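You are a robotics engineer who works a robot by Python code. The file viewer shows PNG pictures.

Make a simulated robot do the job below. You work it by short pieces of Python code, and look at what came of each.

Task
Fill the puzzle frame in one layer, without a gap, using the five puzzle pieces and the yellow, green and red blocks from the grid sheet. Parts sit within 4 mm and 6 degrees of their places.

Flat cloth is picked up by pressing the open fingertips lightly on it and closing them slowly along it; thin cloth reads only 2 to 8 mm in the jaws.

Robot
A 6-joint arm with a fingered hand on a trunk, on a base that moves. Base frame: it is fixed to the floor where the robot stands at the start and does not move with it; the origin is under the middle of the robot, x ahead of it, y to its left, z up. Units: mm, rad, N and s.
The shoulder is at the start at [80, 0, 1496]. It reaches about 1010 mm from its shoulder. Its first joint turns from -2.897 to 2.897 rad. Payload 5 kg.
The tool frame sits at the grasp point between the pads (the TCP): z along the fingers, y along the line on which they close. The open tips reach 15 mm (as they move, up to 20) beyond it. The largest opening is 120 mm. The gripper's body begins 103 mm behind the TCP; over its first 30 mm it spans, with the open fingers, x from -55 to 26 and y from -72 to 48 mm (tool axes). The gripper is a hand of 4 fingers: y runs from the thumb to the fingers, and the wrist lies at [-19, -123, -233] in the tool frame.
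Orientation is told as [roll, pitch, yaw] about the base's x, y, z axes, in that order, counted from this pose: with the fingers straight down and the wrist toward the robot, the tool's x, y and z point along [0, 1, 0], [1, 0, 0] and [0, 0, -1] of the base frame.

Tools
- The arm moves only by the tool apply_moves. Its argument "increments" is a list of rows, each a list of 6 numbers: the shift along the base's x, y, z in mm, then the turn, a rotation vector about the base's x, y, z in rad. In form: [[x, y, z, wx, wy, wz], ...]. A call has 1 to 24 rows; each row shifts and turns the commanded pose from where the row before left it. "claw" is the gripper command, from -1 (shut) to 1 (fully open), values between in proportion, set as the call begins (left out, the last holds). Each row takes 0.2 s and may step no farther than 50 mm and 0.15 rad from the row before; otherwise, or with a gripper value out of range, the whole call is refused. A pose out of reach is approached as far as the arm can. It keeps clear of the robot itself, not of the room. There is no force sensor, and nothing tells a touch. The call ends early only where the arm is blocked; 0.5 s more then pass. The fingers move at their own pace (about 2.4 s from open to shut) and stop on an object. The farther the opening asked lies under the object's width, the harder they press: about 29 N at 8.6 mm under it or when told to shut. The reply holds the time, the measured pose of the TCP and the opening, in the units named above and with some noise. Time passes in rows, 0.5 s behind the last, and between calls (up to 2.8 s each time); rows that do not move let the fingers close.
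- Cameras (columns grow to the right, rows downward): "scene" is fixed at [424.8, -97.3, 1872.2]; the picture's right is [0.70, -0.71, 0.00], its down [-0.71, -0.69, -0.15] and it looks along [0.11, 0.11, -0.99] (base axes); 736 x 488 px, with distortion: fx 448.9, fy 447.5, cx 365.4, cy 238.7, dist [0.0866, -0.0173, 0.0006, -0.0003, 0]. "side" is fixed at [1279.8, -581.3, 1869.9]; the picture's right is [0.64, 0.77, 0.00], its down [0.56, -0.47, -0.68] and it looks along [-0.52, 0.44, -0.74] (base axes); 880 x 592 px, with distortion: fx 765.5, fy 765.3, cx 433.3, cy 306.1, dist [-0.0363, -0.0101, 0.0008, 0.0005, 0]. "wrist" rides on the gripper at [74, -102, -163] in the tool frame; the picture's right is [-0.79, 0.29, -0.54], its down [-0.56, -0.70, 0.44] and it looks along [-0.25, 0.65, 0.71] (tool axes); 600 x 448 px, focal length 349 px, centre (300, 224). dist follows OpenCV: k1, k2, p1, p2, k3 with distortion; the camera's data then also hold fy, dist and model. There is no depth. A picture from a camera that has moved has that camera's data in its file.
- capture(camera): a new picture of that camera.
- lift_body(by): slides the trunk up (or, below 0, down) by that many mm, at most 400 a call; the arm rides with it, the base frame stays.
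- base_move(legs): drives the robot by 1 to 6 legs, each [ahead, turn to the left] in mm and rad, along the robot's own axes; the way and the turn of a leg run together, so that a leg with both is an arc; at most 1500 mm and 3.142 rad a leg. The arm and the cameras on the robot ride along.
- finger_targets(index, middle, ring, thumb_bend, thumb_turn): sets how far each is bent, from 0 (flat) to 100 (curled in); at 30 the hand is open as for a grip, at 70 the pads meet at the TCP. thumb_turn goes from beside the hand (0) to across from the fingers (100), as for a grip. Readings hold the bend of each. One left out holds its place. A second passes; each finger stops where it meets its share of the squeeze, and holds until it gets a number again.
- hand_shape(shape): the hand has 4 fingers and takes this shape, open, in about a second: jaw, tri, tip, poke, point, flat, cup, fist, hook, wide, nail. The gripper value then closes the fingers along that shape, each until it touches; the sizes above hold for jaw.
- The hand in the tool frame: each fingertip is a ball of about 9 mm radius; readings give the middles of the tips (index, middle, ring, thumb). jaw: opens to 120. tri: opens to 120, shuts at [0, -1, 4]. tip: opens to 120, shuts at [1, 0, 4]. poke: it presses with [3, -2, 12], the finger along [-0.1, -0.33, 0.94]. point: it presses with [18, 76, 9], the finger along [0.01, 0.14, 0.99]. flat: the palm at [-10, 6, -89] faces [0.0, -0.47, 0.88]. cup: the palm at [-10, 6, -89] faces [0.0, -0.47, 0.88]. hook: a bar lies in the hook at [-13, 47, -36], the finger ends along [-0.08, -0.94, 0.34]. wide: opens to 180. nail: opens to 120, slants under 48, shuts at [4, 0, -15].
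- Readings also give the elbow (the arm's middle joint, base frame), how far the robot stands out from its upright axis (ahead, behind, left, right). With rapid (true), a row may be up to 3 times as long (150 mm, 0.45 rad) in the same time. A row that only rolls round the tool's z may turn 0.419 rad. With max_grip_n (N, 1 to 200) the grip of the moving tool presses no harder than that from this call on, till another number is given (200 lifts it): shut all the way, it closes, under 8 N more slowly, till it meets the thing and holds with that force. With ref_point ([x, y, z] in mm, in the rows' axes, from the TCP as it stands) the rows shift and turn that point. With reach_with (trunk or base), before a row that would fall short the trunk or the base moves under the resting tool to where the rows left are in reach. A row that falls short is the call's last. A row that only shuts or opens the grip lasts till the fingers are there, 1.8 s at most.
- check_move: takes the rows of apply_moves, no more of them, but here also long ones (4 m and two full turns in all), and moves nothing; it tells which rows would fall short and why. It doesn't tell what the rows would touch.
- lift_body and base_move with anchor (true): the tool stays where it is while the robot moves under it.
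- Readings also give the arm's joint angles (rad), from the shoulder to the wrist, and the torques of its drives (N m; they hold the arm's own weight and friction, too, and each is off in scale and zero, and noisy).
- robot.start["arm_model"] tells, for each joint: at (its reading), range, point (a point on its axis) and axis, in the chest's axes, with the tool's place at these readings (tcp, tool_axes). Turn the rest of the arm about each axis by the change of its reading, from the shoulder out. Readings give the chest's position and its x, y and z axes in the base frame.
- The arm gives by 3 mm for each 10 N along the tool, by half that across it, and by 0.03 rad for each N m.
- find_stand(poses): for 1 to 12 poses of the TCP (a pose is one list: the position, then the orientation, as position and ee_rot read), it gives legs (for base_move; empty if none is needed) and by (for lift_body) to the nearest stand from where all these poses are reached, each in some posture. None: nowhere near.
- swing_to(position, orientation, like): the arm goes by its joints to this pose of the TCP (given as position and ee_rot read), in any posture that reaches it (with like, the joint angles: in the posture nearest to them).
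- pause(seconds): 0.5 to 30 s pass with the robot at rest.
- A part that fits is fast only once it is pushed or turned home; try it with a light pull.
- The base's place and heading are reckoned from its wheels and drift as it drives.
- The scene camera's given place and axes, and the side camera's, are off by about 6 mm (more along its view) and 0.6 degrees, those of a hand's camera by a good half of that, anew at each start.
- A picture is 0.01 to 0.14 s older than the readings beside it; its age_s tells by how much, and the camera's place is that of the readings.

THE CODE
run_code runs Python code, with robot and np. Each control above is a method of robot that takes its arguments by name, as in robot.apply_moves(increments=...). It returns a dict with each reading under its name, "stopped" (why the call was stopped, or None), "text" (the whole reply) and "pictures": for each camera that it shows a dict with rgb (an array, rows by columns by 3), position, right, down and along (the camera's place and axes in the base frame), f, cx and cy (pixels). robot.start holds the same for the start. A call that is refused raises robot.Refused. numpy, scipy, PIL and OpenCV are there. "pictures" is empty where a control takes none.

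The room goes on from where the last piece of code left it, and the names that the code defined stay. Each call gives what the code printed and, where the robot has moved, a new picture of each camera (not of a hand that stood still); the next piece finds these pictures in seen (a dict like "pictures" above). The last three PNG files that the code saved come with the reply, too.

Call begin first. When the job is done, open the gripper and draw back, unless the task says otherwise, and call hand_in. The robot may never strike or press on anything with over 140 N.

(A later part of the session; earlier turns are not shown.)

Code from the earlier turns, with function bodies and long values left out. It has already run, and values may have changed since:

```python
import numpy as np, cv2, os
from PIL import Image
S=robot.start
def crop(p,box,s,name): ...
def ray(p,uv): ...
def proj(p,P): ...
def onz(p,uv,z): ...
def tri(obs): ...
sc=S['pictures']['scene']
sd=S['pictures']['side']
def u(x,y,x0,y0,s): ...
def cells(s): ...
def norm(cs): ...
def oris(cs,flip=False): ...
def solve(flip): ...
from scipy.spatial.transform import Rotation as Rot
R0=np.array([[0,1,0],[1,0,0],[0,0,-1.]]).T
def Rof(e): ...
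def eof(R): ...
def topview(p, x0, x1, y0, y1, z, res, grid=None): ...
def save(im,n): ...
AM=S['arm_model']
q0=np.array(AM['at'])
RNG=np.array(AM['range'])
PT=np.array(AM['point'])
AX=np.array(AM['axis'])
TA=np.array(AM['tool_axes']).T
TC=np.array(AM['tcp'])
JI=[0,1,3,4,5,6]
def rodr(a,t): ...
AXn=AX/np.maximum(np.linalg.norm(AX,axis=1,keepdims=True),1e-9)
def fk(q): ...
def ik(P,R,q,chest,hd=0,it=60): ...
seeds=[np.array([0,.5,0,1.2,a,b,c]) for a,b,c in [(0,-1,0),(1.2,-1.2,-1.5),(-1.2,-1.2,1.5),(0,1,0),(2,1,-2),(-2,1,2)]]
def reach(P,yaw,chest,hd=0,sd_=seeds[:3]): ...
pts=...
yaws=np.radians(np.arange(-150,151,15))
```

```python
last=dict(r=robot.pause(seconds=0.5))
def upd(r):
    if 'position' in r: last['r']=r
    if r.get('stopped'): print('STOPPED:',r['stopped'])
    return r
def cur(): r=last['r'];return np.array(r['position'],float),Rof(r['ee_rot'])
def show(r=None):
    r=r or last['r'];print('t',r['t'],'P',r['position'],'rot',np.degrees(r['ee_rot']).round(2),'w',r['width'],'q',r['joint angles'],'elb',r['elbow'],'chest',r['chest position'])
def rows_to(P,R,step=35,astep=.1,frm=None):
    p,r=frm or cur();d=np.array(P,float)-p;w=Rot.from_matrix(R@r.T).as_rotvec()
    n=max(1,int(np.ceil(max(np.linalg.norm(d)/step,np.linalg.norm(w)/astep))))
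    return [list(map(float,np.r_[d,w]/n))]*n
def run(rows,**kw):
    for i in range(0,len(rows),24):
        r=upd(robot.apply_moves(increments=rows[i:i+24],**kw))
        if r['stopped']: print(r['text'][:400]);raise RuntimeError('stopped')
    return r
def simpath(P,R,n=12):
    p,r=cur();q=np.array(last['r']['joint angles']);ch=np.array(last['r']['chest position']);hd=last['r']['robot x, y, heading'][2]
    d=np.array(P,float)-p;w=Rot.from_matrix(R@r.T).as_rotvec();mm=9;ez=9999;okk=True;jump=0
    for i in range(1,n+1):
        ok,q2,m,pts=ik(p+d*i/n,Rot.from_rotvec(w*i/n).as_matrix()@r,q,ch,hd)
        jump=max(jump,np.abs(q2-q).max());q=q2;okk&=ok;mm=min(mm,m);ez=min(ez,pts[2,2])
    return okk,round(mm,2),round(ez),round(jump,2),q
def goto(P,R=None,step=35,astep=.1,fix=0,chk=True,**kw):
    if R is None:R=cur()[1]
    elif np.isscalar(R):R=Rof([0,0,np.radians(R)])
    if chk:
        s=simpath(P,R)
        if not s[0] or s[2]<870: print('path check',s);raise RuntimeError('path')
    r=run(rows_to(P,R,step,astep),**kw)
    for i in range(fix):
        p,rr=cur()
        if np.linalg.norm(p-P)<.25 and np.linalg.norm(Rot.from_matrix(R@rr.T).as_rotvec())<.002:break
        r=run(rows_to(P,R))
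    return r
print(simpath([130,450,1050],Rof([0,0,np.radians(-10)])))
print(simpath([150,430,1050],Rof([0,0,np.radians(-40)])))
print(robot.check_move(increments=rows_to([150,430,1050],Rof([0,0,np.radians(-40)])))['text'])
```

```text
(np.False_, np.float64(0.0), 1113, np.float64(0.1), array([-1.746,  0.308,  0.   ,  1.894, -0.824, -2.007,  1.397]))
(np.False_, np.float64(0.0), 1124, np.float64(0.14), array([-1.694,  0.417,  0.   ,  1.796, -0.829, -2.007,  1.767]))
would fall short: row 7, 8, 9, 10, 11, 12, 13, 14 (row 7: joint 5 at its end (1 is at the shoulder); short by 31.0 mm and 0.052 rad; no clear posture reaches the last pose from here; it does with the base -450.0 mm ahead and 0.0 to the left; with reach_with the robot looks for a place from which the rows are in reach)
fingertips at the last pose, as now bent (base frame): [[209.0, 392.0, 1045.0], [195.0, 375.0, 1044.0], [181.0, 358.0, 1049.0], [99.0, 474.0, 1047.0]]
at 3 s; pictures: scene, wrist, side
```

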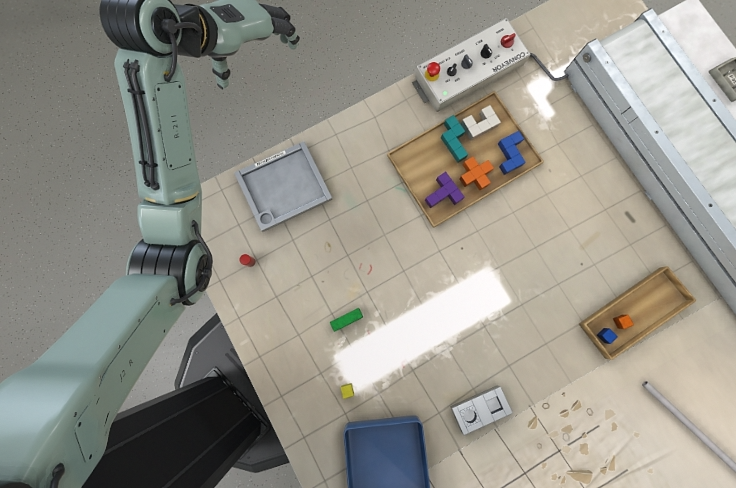

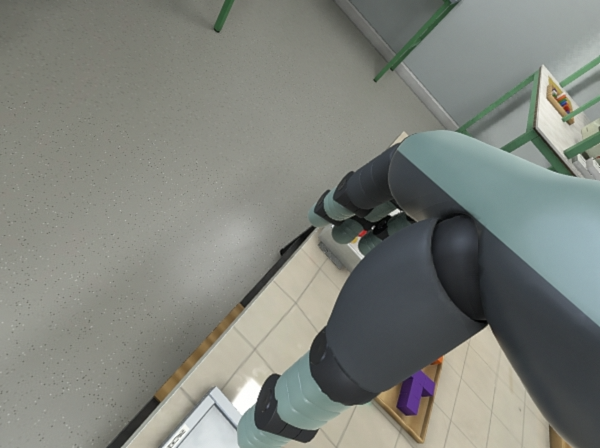

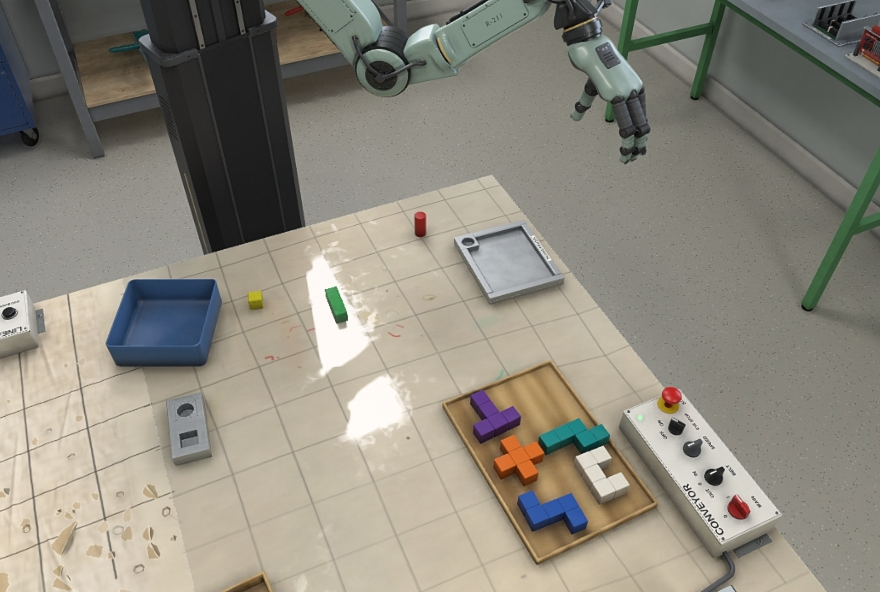

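```python
for P,y in [([130,500,930],-60),([130,480,900],-70),([100,520,950],-50)]:
    print(simpath(P,Rof([0,0,np.radians(y)])))
goto([130,480,930],-70);show()
```

```text
(np.False_, np.float64(0.0), 1134, np.float64(0.2), array([-1.621,  0.582,  0.   ,  1.074, -0.35 , -2.007,  2.537]))
(np.False_, np.float64(0.0), 1132, np.float64(0.22), array([-1.589,  0.561,  0.   ,  1.019, -0.241, -2.007,  2.734]))
(np.False_, np.float64(0.0), 1133, np.float64(0.2), array([-1.696,  0.609,  0.   ,  1.085, -0.419, -2.007,  2.405]))
path check (np.False_, np.float64(0.0), 1134, np.float64(0.22), array([-1.592,  0.559,  0.   ,  1.128, -0.26 , -2.007,  2.704]))
Traceback (most recent call last):
  File "code8", line 4, in <module>
    goto([130,480,930],-70);show()
    ~~~~^^^^^^^^^^^^^^^^^^^
  File "code7", line 31, in goto
    if not s[0] or s[2]<870: print('path check',s);raise RuntimeError('path')
                                                   ^^^^^^^^^^^^^^^^^^^^^^^^^^
RuntimeError: path
at 3 s; pictures: none, as the robot has not moved
```

```python
for P,y in [([150,480,900],-10),([100,450,880],0),([120,450,900],15),([60,480,900],20)]:
    print(P,y,simpath(P,Rof([0,0,np.radians(y)])))
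```

```text
[150, 480, 900] -10 (np.True_, np.float64(0.13), 1106, np.float64(0.12), array([-1.683,  0.262,  0.   ,  1.479, -0.651, -1.88 ,  1.698]))
[100, 450, 880] 0 (np.True_, np.float64(0.17), 1095, np.float64(0.12), array([-1.805,  0.152,  0.   ,  1.57 , -0.651, -1.833,  1.668]))
[120, 450, 900] 15 (np.True_, np.float64(0.3), 1092, np.float64(0.1), array([-1.753,  0.066,  0.   ,  1.736, -0.651, -1.708,  1.369]))
[60, 480, 900] 20 (np.True_, np.float64(0.29), 1094, np.float64(0.11), array([-1.869,  0.147,  0.   ,  1.636, -0.652, -1.709,  1.403]))
at 3 s; pictures: none, as the robot has not moved
```

```python
goto([400,430,1000],-5);goto([110,460,890],-5);show()
```

```text
t 6.8 P [109.5, 460.7, 889.9] rot [-0.06  0.29 -5.04] w 120.0 q [-1.777, 0.201, 0.0, 1.539, -0.646, -1.881, 1.705] elb [52.0, 117.5, 1105.7] chest [1.0, 0.4, 1495.4]
at 7 s; pictures: scene, wrist, side
```

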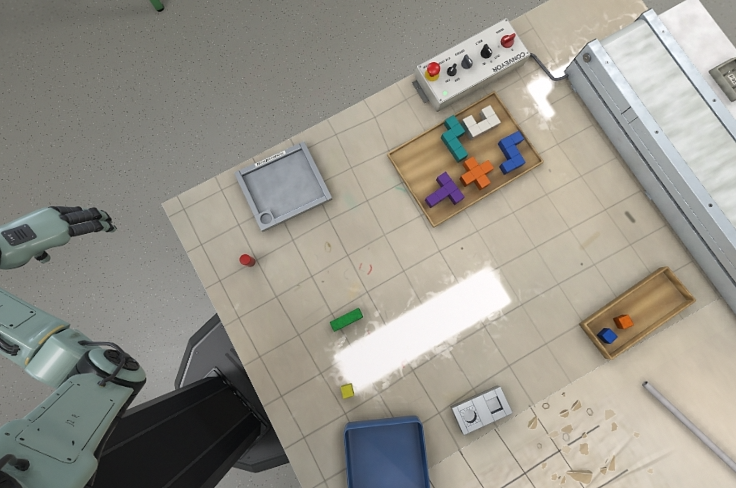

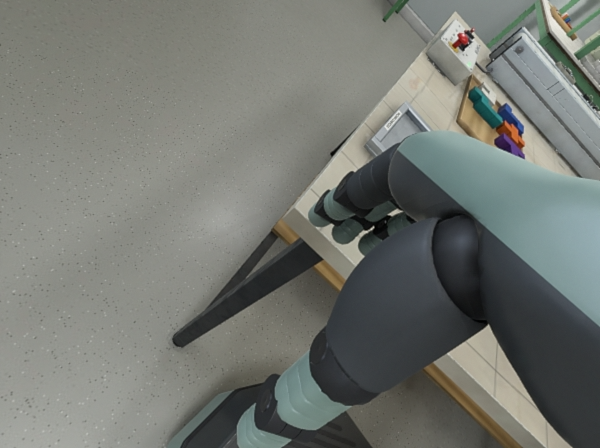

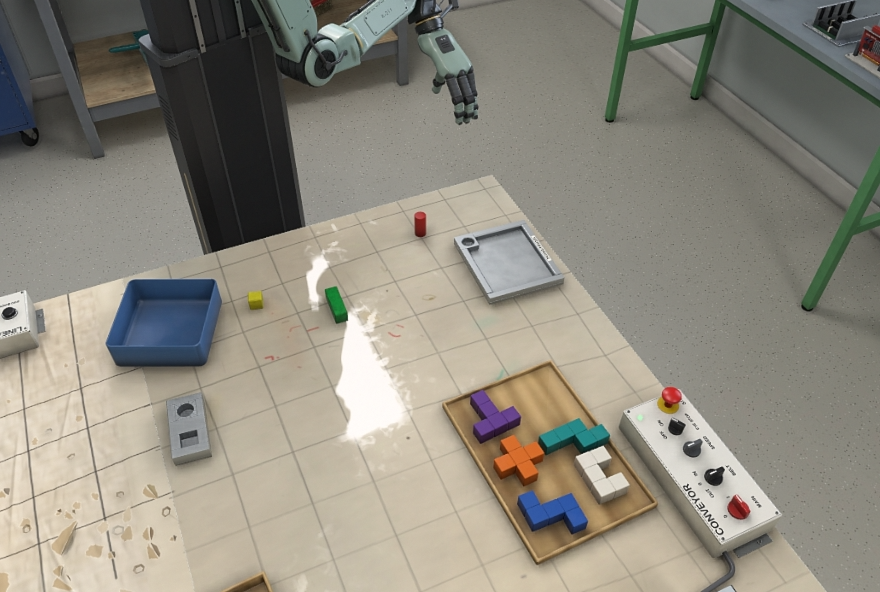

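```python
w=seen['wrist']
print('leg foot',onz(w,[(178,341)],0))
for z in (100,200,280): print(z,onz(w,[(168,446),(222,393),(262,384),(345,412),(372,446)],z).round(0).tolist())
print('corner',onz(w,[(291,208)],752), onz(seen['scene'],[(161,205),(300,488)],752))
crop(w,(140,180,460,448),3.5,'a.png')
crop(seen['scene'],(100,290,320,488),5,'b.png')
crop(seen['side'],(120,0,340,280),3.5,'c.png')
```

```text
leg foot [[311.52  352.147   0.   ]]
100 [[67.0, 291.0, 100.0], [208.0, 210.0, 100.0], [266.0, 107.0, 100.0], [285.0, -190.0, 100.0], [224.0, -308.0, 100.0]]
200 [[61.0, 318.0, 200.0], [188.0, 245.0, 200.0], [240.0, 153.0, 200.0], [256.0, -113.0, 200.0], [202.0, -219.0, 200.0]]
280 [[57.0, 339.0, 280.0], [172.0, 273.0, 280.0], [219.0, 189.0, 280.0], [234.0, -51.0, 280.0], [185.0, -148.0, 280.0]]
corner [[291.309 430.778 752.   ]] [[ 250.894  450.332  752.   ]
 [  33.713 -272.132  752.   ]]
at 7 s; pictures: a.png, b.png, c.png
```

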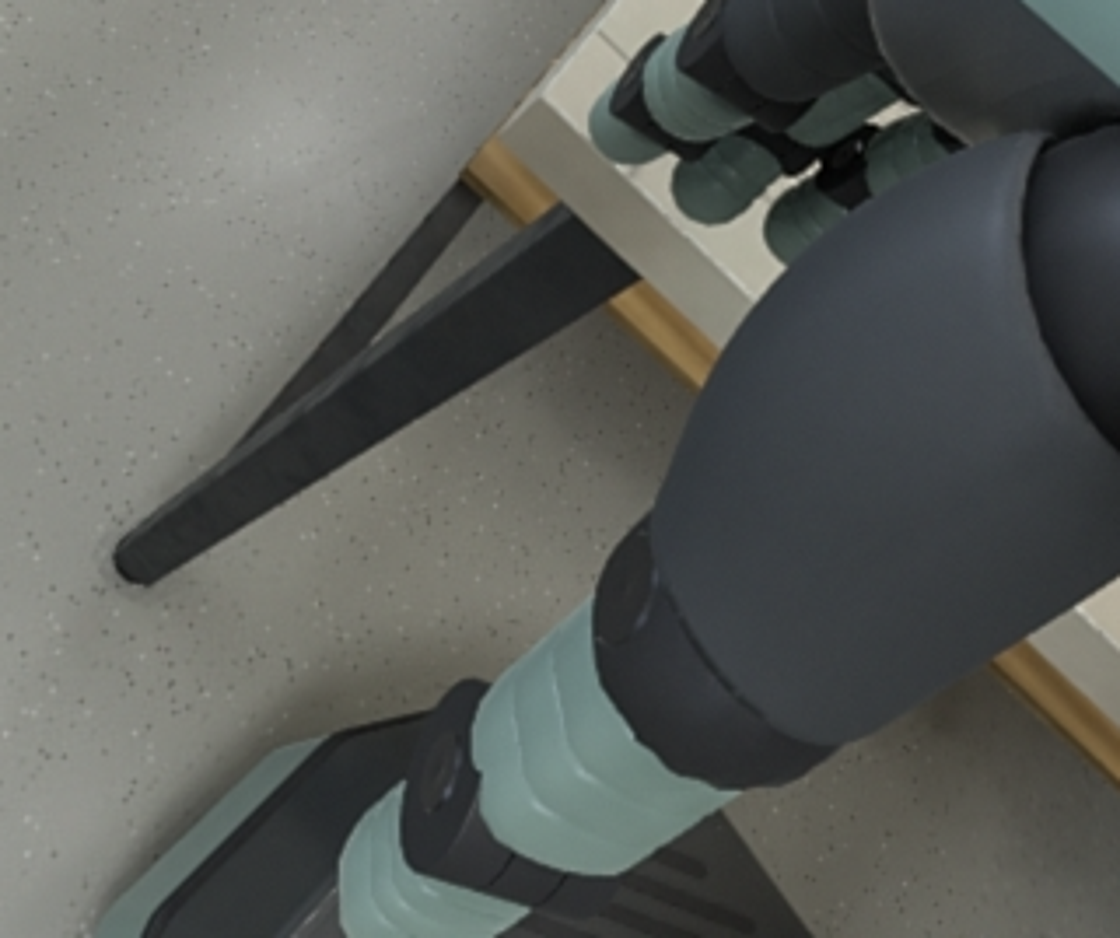

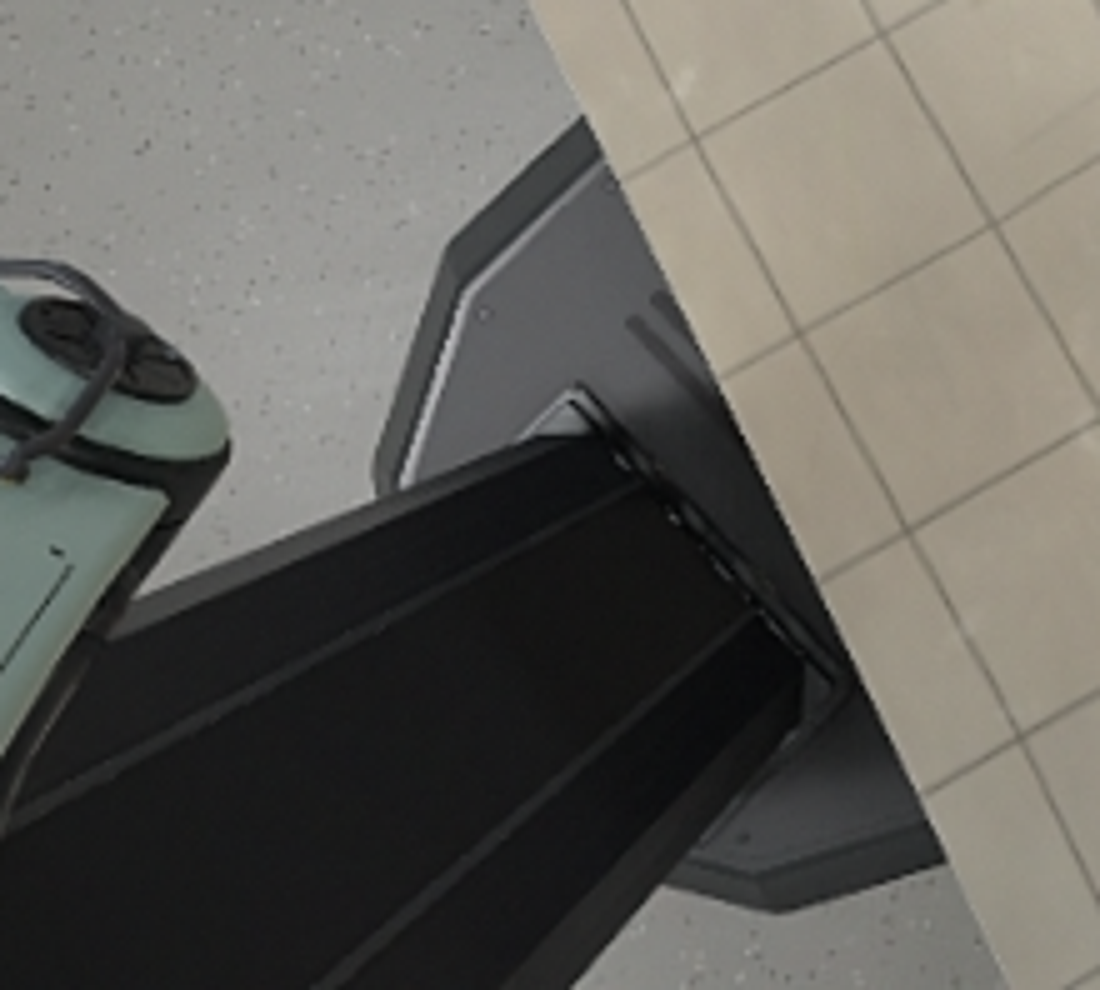

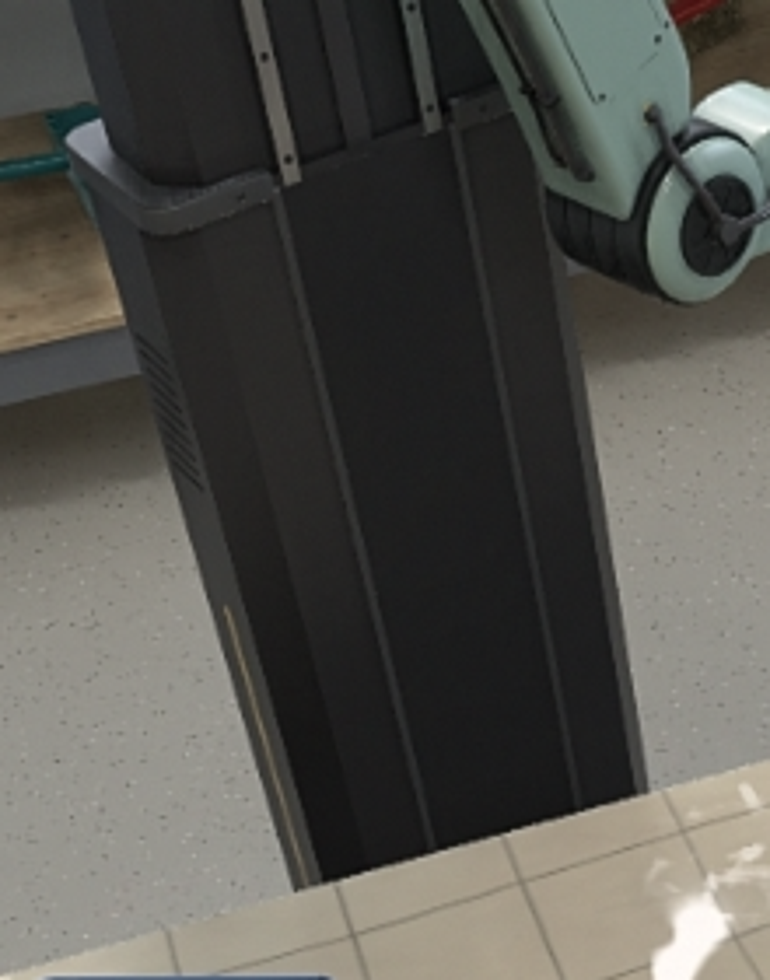

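```python
views=[]
def grab(tag=''):
    r=robot.capture(camera='wrist');p=r['pictures']['wrist'];p['tcp']=cur();p['tag']=tag;p['r']=last['r'];views.append(p);return p
r=upd(robot.base_move(legs=[[115,0]]));print(r['text'])
```

```text
t: 8.5
position: [227.3, 459.4, 891.1]
ee_rot: [0.0, 0.007, -0.09]
width: 120.0
shape: jaw
bend: [30.0, 30.0, 30.0, 30.0, 97.0]
fingertips: [[8.3, 67.7, 4.4], [-14.3, 68.5, 4.5], [-36.8, 69.6, 0.3], [-0.9, -70.0, 1.3]]
joint angles: [-1.777, 0.201, 0.0, 1.541, -0.644, -1.881, 1.705]
joint torques: [-1.78, 16.5, 0.1, 9.45, -1.03, -0.45, 0.03]
elbow: [173.6, 118.8, 1103.2]
trunk travel left (down, up): [-775.0, 65.0]
robot x, y, heading: [117.1, -5.1, -0.002]
stands out: [296.0, 296.0, 561.0, 338.0]
chest position: [118.9, -0.6, 1495.3]
chest axes: [[1.0, -0.0012, -0.0013], [0.0012, 1.0, -0.0001], [0.0013, 0.0001, 1.0]]
at 8 s; pictures: scene, wrist, side
```

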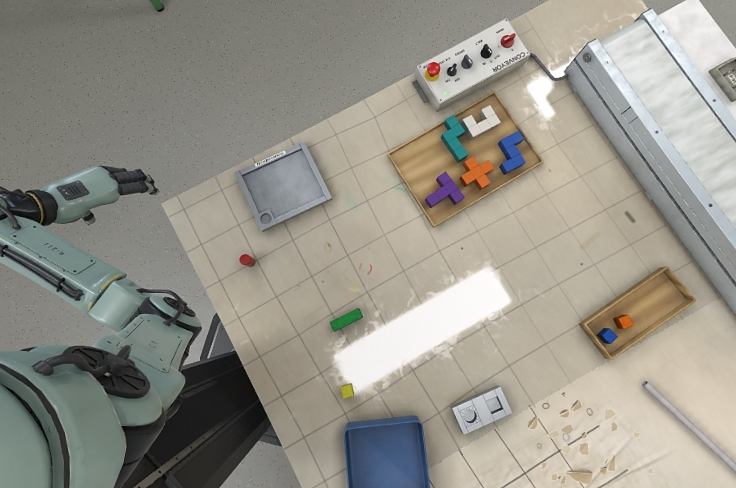

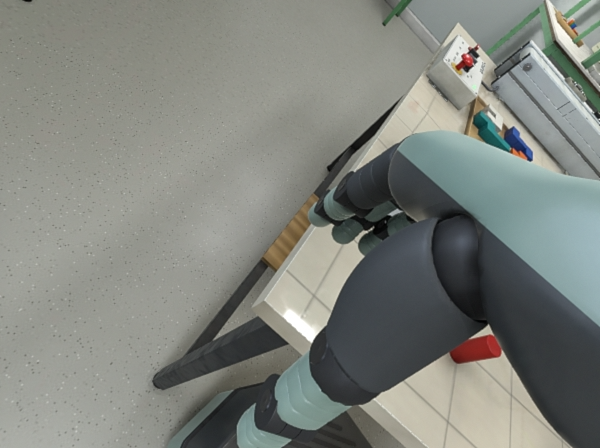

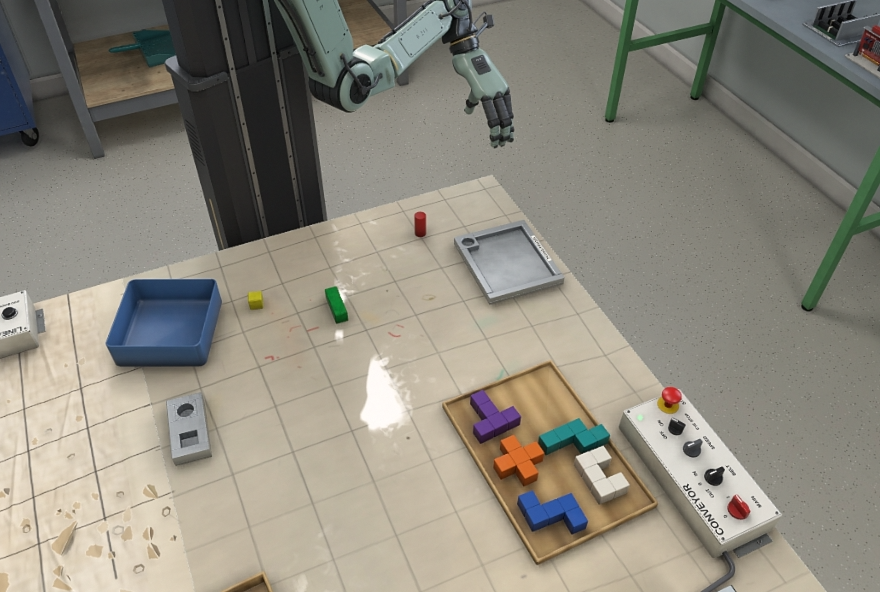

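```python
goto([400,300,930],-20)
goto([420,210,880],-20);show()
r=upd(robot.hand_shape(shape='tip'));print(r['fingertips'],r['bend'])
r=run([[0]*6],claw=-0.4);print(r['fingertips'],r['width'],r['bend'])
p=grab();crop(p,(0,0,600,448),2,'a.png')
```

```text
t 12.0 P [419.9, 209.0, 881.6] rot [ -0.11   0.   -20.23] w 120.0 q [-1.166, -0.307, 0.0, 2.044, -0.649, -1.674, 1.426] elb [165.6, -79.5, 1098.5] chest [117.5, 0.7, 1496.4]
[[0.5, 68.4, 2.5], [-9.8, -4.1, -54.7], [-32.7, -9.2, -60.2], [-0.9, -70.0, 1.3]] [31.0, 92.0, 92.0, 30.0, 97.0]
[[0.9, 21.8, 3.6], [-11.3, -4.0, -56.1], [-33.1, -9.4, -65.6], [-0.1, -22.3, 2.6]] 33.7 [62.0, 94.0, 96.0, 59.0, 100.0]
at 15 s; pictures: scene, wrist, side, a.png
```

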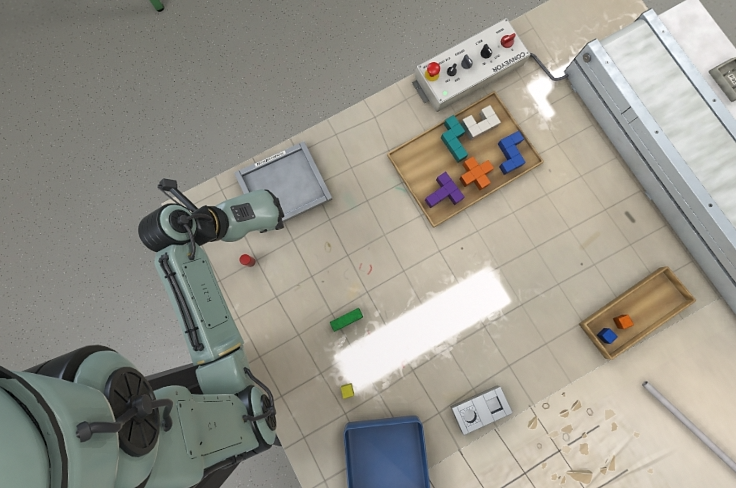

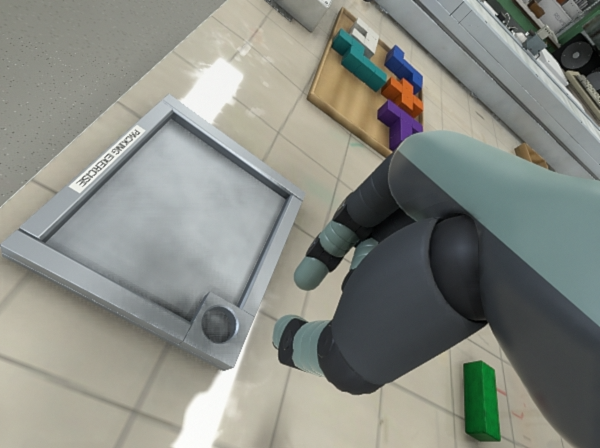

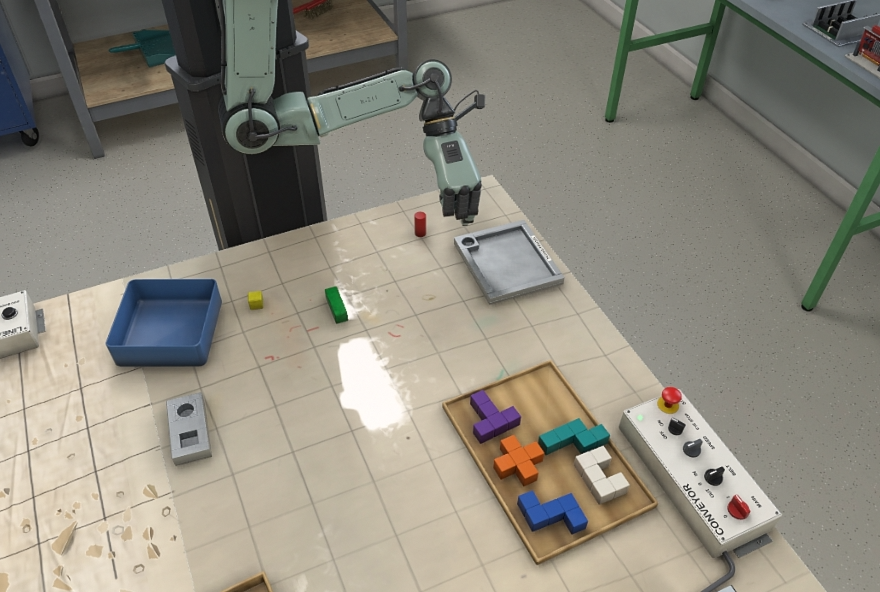

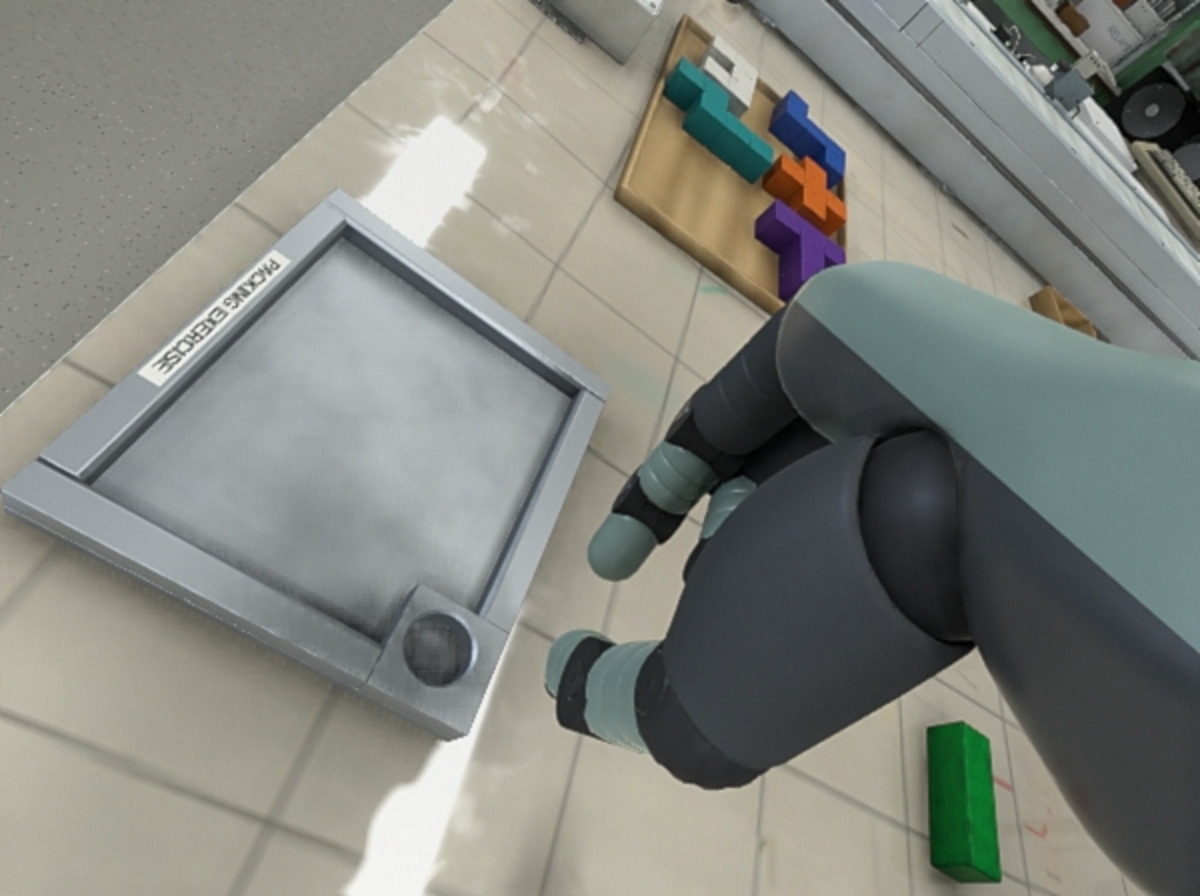

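```python
def Rz(deg): return rodr([0,0,1],np.radians(deg))
def viewpose(C,yaw,z,off=(50,75)):
    P=np.array([C[0],C[1],0.])-Rz(yaw)@np.array([off[0],off[1],0.]);P[2]=z;return P
def settle(s=0.5): return upd(robot.pause(seconds=s))
F0=(500,270)
def sheet(ims,n,cols=2,s=1):
    ims=[i['rgb'] if isinstance(i,dict) else i for i in ims]
    while len(ims)%cols: ims.append(np.zeros_like(ims[0]))
    im=np.vstack([np.hstack(ims[i:i+cols]) for i in range(0,len(ims),cols)])
    if s!=1: im=cv2.resize(im,None,fx=s,fy=s,interpolation=cv2.INTER_CUBIC)
    save(im,n)
views=[]
for yaw,z in [(-20,870),(25,870),(70,870),(110,870),(70,930),(-20,930)]:
    goto(viewpose(F0,yaw,z),yaw);settle();grab('F');show()
sheet(views,'a.png')
```

```text
t 16.4 P [427.5, 217.0, 869.7] rot [ -0.11  -0.11 -20.23] w 34.8 q [-1.152, -0.283, 0.0, 1.993, -0.648, -1.642, 1.431] elb [166.2, -71.7, 1094.3] chest [116.4, -0.0, 1496.3]
t 18.1 P [453.7, 202.4, 870.3] rot [ 0.17 -0.11 -0.63] w 34.8 q [-0.946, -0.38, 0.0, 2.061, -0.534, -1.309, 0.998] elb [130.0, -93.8, 1103.3] chest [117.0, -0.6, 1496.3]
t 18.9 P [453.6, 202.3, 870.3] rot [ 0.17 -0.11 -0.63] w 34.8 q [-0.946, -0.38, 0.0, 2.061, -0.534, -1.309, 0.998] elb [130.0, -93.8, 1103.3] chest [117.0, -0.6, 1496.3]
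t 19.7 P [453.6, 202.4, 870.3] rot [ 0.17 -0.11 -0.63] w 34.8 q [-0.946, -0.38, 0.0, 2.061, -0.534, -1.309, 0.998] elb [130.0, -93.8, 1103.3] chest [117.0, -0.6, 1496.3]
t 20.5 P [453.6, 202.4, 870.3] rot [ 0.17 -0.11 -0.63] w 34.8 q [-0.946, -0.38, 0.0, 2.061, -0.534, -1.309, 0.998] elb [130.0, -93.8, 1103.3] chest [117.0, -0.6, 1496.3]
t 22.3 P [427.5, 217.5, 927.6] rot [  0.06  -0.11 -19.71] w 34.8 q [-1.155, -0.271, 0.0, 2.154, -0.661, -1.773, 1.321] elb [169.8, -65.5, 1092.6] chest [117.0, -0.4, 1496.3]
at 22 s; pictures: scene, wrist, side, a.png
```

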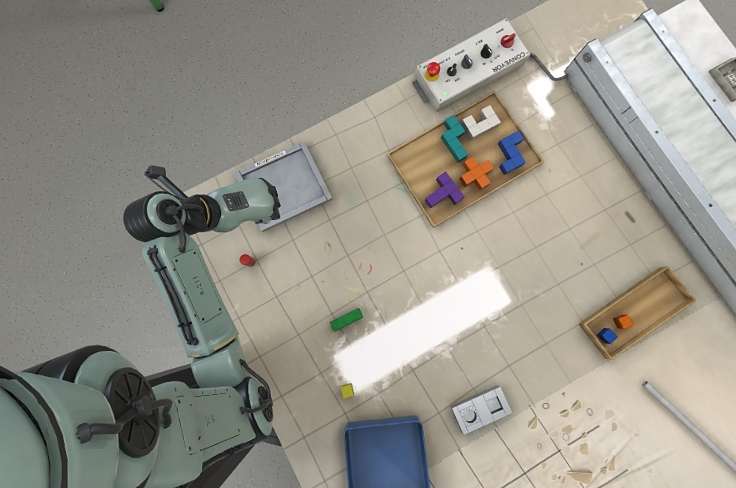

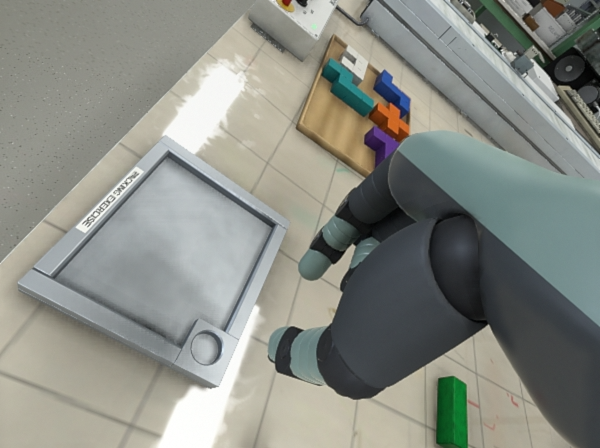

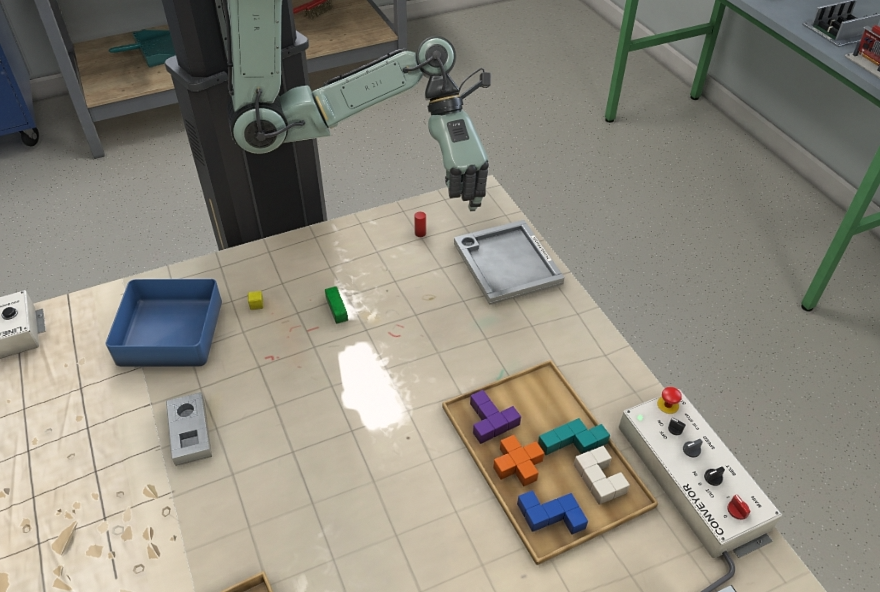

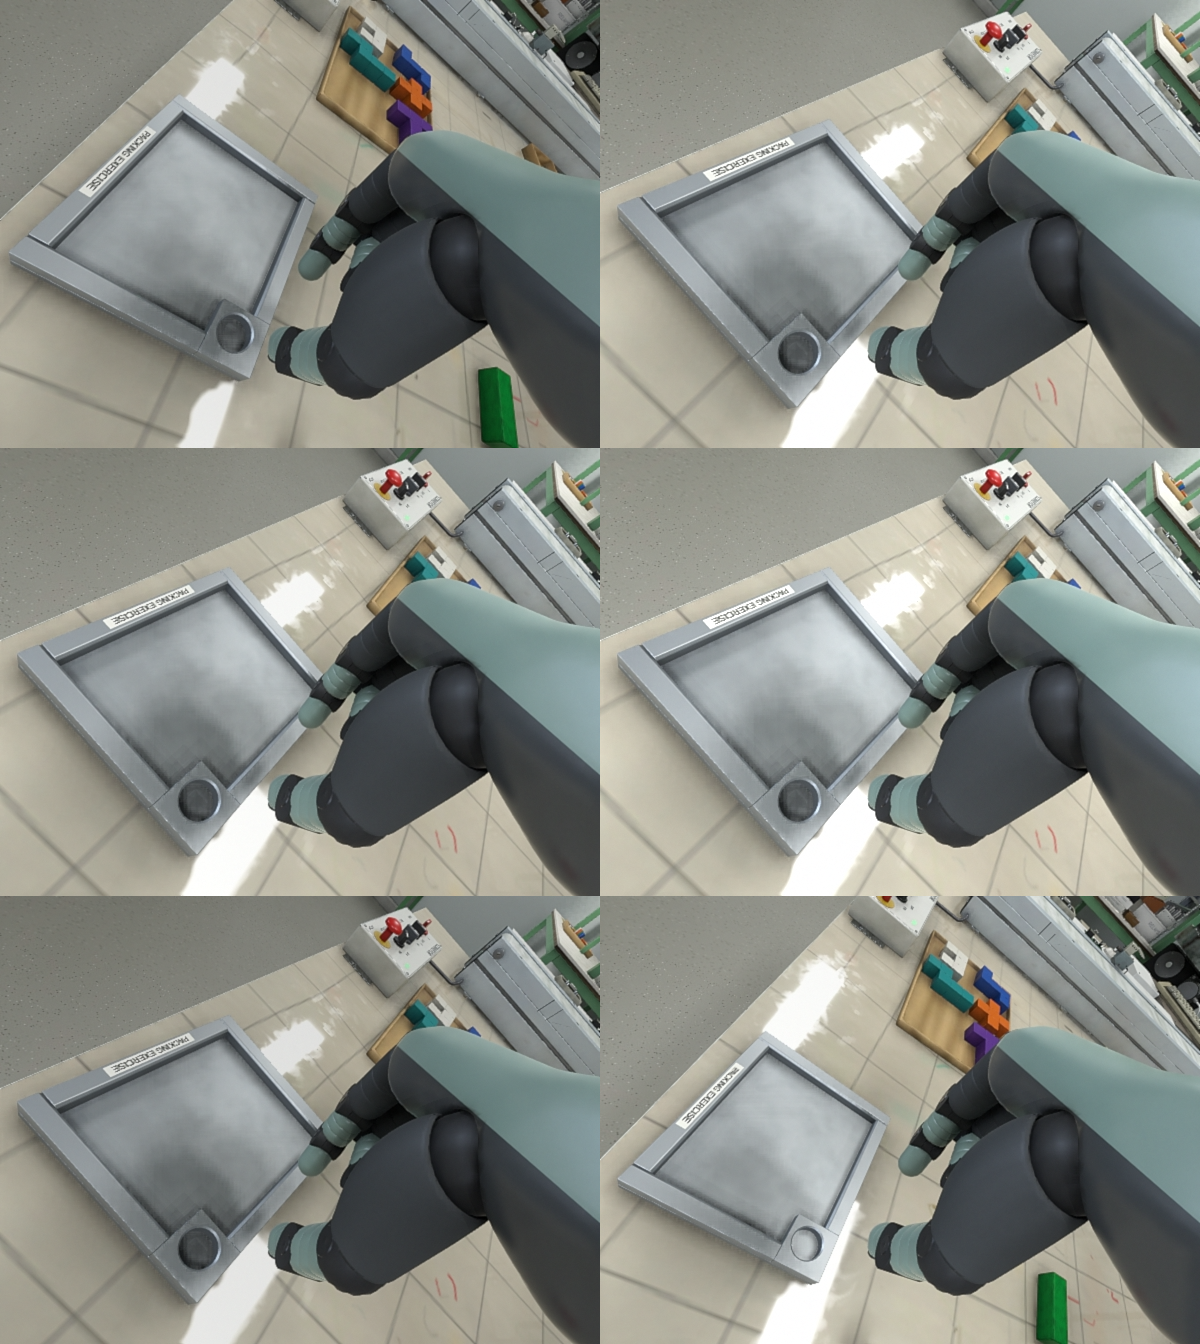

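```python
print(robot.check_move(increments=rows_to(viewpose(F0,25,870),Rof([0,0,np.radians(25)])))['text'])
r=robot.check_move(increments=rows_to(viewpose(F0,70,870),Rof([0,0,np.radians(70)])));print(r['text']);print(r.keys())
for y in (-110,-70,-20,25,70,110,160):
    print(y,robot.find_stand(poses=[[500,270,780,0,0,np.radians(y)]])['text'],'|',robot.find_stand(poses=[[500,270,850,0,0,np.radians(y)]])['text'])
for k,(x,y) in pts.items():
    print(k,[(yw,robot.find_stand(poses=[[x,y,790,0,0,np.radians(yw)]])['text'].replace('\n',' ')) for yw in (-110,-20,70)])
```

```text
would fall short: row 4, 5, 6, 7, 8 (row 4: the arm would meet the robot's body; short by 6.0 mm and 0.052 rad; no clear posture reaches the last pose from here; it does with the base -100.0 mm ahead and 0.0 to the left; it does with the tool turned by [-0.105, 0.244, 0.0] rad about the base axes; with reach_with the robot looks for a place from which the rows are in reach)
fingertips at the last pose, as now bent (base frame): [[510.0, 193.0, 866.0], [487.0, 170.0, 926.0], [493.0, 148.0, 936.0], [461.0, 169.0, 868.0]]
would fall short: row 5, 6, 7, 8, 9, 10, 11, 12, 13, 14, 15, 16 (row 5: the arm would meet the robot's body; short by 4.0 mm and 0.035 rad; another posture of the arm reaches the last pose; with reach_with the robot looks for a place from which the rows are in reach)
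fingertips at the last pose, as now bent (base frame): [[562.0, 223.0, 866.0], [562.0, 190.0, 926.0], [581.0, 179.0, 936.0], [544.0, 171.0, 868.0]]
dict_keys(['stopped', 'text', 'would fall short', 'fingertips at the last pose, as now bent (base frame)', 'pictures'])
-110 legs: [[0.0, -1.107], [-335.4, 0.0], [0.0, 1.107]]
by: -100.0 | legs: [[0.0, -1.25], [-474.3, 0.0], [0.0, 1.25]]
by: -100.0
-70 legs: [[0.0, -0.785], [-106.1, 0.0], [0.0, 0.785]]
by: -100.0 | legs: [[0.0, -1.571], [-75.0, 0.0], [0.0, 1.571]]
by: 0.0
-20 legs: []
by: 0.0 | legs: []
by: 0.0
25 legs: []
by: 0.0 | legs: []
by: 0.0
70 legs: []
by: 0.0 | legs: []
by: 0.0
110 legs: []
by: -100.0 | legs: []
by: 0.0
160 legs: [[0.0, -1.571], [75.0, 0.0], [0.0, 1.571]]
by: -100.0 | legs: []
by: 0.0
T [(-110, 'legs: [[0.0, -1.571], [-75.0, 0.0], [0.0, 1.571]] by: -200.0'), (-20, 'legs: [] by: -100.0'), (70, 'legs: [] by: -300.0')]
X [(-110, 'legs: [[0.0, 0.785], [848.5, 0.0], [0.0, -0.785]] by: -300.0'), (-20, 'legs: [] by: -200.0'), (70, 'legs: [[0.0, -1.571], [75.0, 0.0], [0.0, 1.571]] by: -400.0')]
N [(-110, 'legs: [[0.0, 0.785], [848.5, 0.0], [0.0, -0.785]] by: -100.0'), (-20, 'legs: [] by: -300.0'), (70, 'legs: [] by: -400.0')]
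U [(-110, 'legs: [[0.0, 0.785], [848.5, 0.0], [0.0, -0.785]] by: -200.0'), (-20, 'legs: [] by: -400.0'), (70, 'legs: None by: None')]
Z [(-110, 'legs: [[0.0, 0.785], [848.5, 0.0], [0.0, -0.785]] by: -400.0'), (-20, 'legs: [] by: -400.0'), (70, 'legs: None by: None')]
G [(-110, 'legs: [[-75.0, 0.0]] by: 0.0'), (-20, 'legs: [] by: 0.0'), (70, 'legs: [] by: 0.0')]
Y [(-110, 'legs: [[0.0, -1.571], [-75.0, 0.0], [0.0, 1.571]] by: 0.0'), (-20, 'legs: [] by: 0.0'), (70, 'legs: [[-75.0, 0.0]] by: 0.0')]
R [(-110, 'legs: [[0.0, -0.785], [-212.1, 0.0], [0.0, 0.785]] by: 0.0'), (-20, 'legs: [] by: 0.0'), (70, 'legs: [] by: 0.0')]
F [(-110, 'legs: [[0.0, -1.107], [-335.4, 0.0], [0.0, 1.107]] by: -100.0'), (-20, 'legs: [] by: 0.0'), (70, 'legs: [] by: 0.0')]
at 22 s; pictures: scene, wrist, side
```

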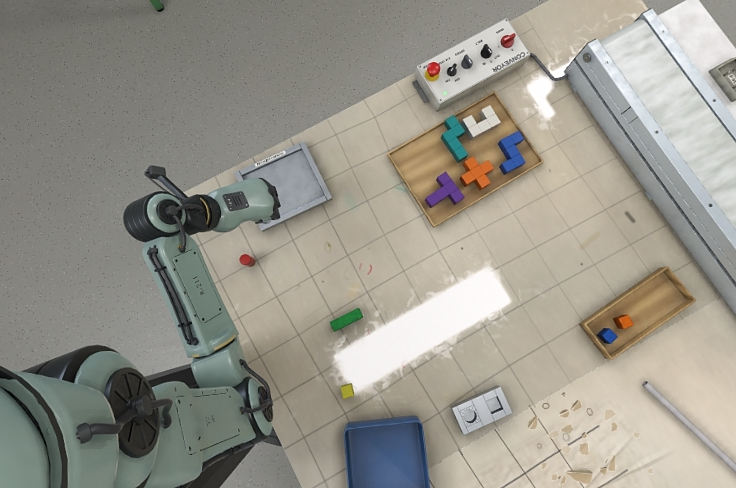

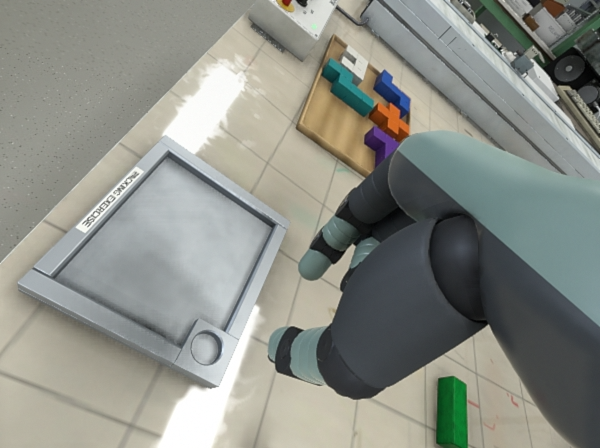

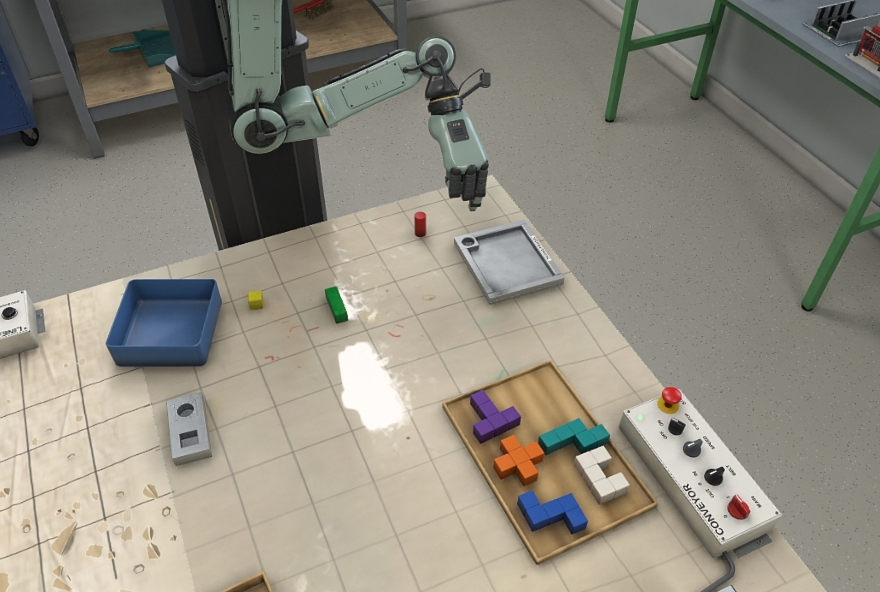

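```python
def chk(P,R,frm=None):
    if np.isscalar(R):R=Rof([0,0,np.radians(R)])
    rows=rows_to(P,R);n=len(rows)
    if n>24: rows=[list(np.array(rows[0])*n/24)]*24
    t=robot.check_move(increments=rows);return t['would fall short']
def goto(P,R=None,step=35,astep=.1,fix=0,check=True,tol=5,**kw):
    P=np.array(P,float)
    if R is None:R=cur()[1]
    elif np.isscalar(R):R=Rof([0,0,np.radians(R)])
    if check:
        s=simpath(P,R);c=chk(P,R)
        if (c and 'row' in str(c) and 'no row' not in str(c)) or s[2]<870: print('path check',s,c);raise RuntimeError('path')
    r=run(rows_to(P,R,step,astep),**kw)
    if np.linalg.norm(cur()[0]-P)>tol: print('NOT ARRIVED',r['text']);raise RuntimeError('short')
    for i in range(fix):
        p,rr=cur()
        if np.linalg.norm(p-P)<.25 and np.linalg.norm(Rot.from_matrix(R@rr.T).as_rotvec())<.002:break
        r=run(rows_to(P,R))
    return r
print(repr(chk([550,270,870],-20)))
views=[views[i] for i in (0,1,5)]
for P,yaw in [([520,260,870],10),([560,240,870],45),([570,250,870],70),([590,270,870],105),([590,300,870],135),([600,230,930],70)]:
    try: goto(P,yaw);settle();grab('F');show()
    except RuntimeError as e: print(e)
sheet(views[3:],'a.png')
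```

```text
Traceback (most recent call last):
  File "code16", line 21, in <module>
    print(repr(chk([550,270,870],-20)))
               ~~~^^^^^^^^^^^^^^^^^^^
  File "code16", line 6, in chk
    t=robot.check_move(increments=rows);return t['would fall short']
                                               ~^^^^^^^^^^^^^^^^^^^^
KeyError: 'would fall short'
at 22 s; pictures: scene, wrist, side
```

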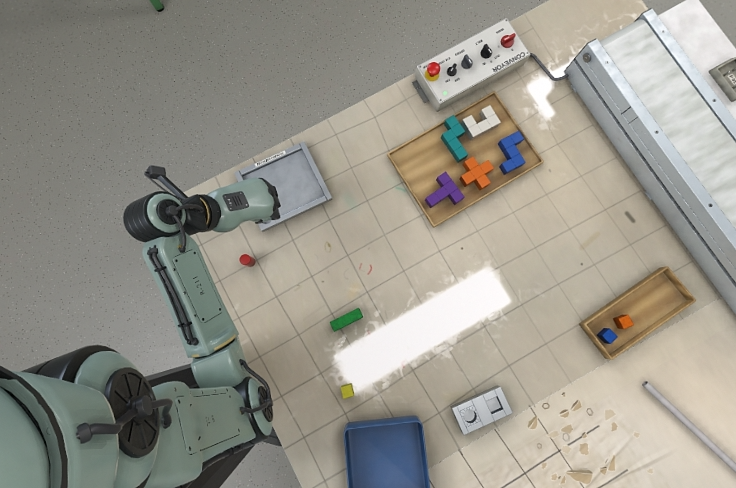

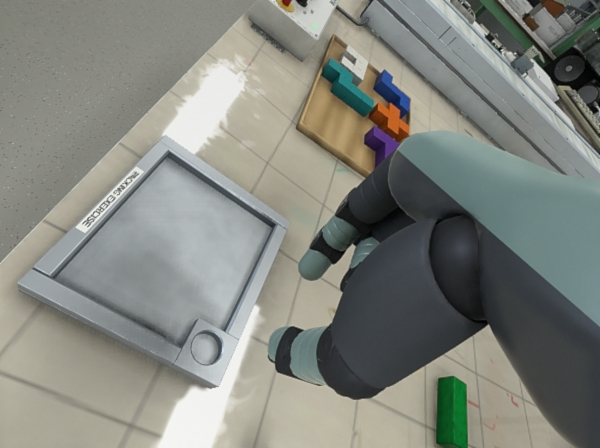

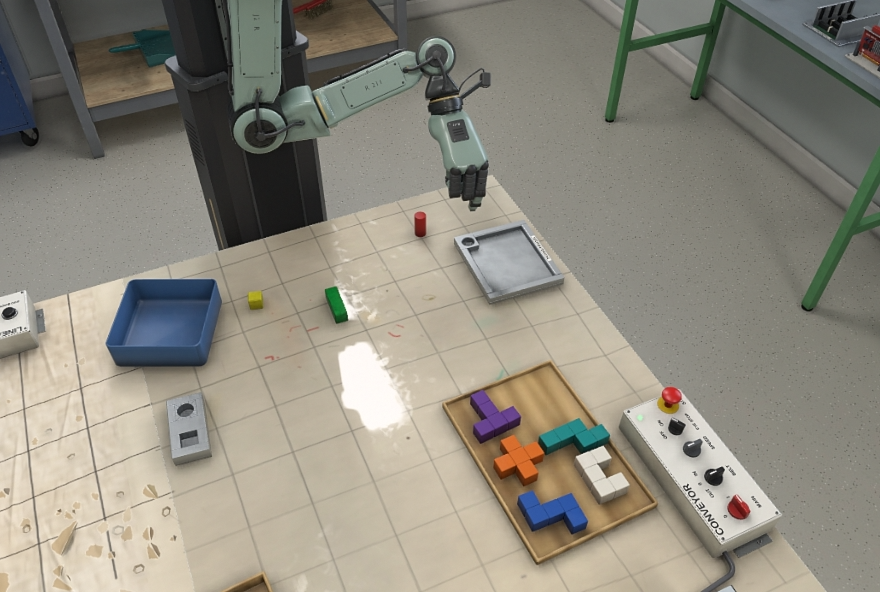

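```python
def chk(P,R):
    if np.isscalar(R):R=Rof([0,0,np.radians(R)])
    rows=rows_to(P,R);n=len(rows)
    if n>24: rows=[list(np.array(rows[0])*n/24)]*24
    t=robot.check_move(increments=rows);return t.get('would fall short')
print(robot.check_move(increments=[[10,0,0,0,0,0]])['text'])
views=[views[i] for i in (0,1,5)]
for P,yaw in [([520,260,870],10),([570,240,870],45),([580,250,870],70),([590,270,870],105),([590,300,870],135),([620,230,930],70)]:
    try: goto(P,yaw);settle();grab('F');show()
    except RuntimeError as e: print(e)
sheet(views[3:],'a.png')
```

```text
every row is in reach
fingertips at the last pose, as now bent (base frame): [[463.0, 210.0, 924.0], [429.0, 209.0, 984.0], [418.0, 190.0, 994.0], [410.0, 227.0, 926.0]]
t 25.0 P [518.3, 260.0, 871.4] rot [-0.34 -0.17  9.63] w 35.0 q [-0.829, -0.194, 0.0, 1.922, -0.408, -1.222, 0.7] elb [169.3, -30.8, 1091.3] chest [117.0, -0.6, 1496.3]
t 27.3 P [571.4, 240.1, 870.6] rot [-0.11  0.23 45.49] w 35.0 q [-0.438, -0.115, 0.0, 1.848, 0.229, -1.133, -0.387] elb [188.8, -6.3, 1087.9] chest [117.3, -0.6, 1496.3]
t 29.2 P [579.5, 251.7, 869.6] rot [ 0.17  0.06 69.61] w 35.0 q [-0.349, 0.002, 0.0, 1.723, 0.496, -1.307, -0.895] elb [234.1, 12.2, 1088.9] chest [117.3, -0.6, 1496.3]
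t 31.5 P [590.8, 269.2, 871.3] rot [  0.17  -0.06 105.14] w 35.0 q [-0.337, 0.225, 0.0, 1.445, 0.646, -1.609, -1.452] elb [320.4, 43.6, 1107.6] chest [117.3, -0.4, 1496.3]
t 33.7 P [590.0, 298.0, 867.6] rot [ -0.17  -0.06 134.87] w 35.0 q [-0.431, 0.421, 0.0, 1.15, 0.616, -1.778, -1.859] elb [379.5, 86.4, 1140.7] chest [117.2, -0.4, 1496.3]
t 37.0 P [618.6, 230.9, 931.8] rot [ 0.06  0.29 70.02] w 35.0 q [-0.271, 0.099, 0.0, 1.792, 0.511, -1.494, -0.887] elb [271.9, 20.2, 1094.9] chest [117.0, -0.7, 1496.3]
at 37 s; pictures: scene, wrist, side, a.png
```

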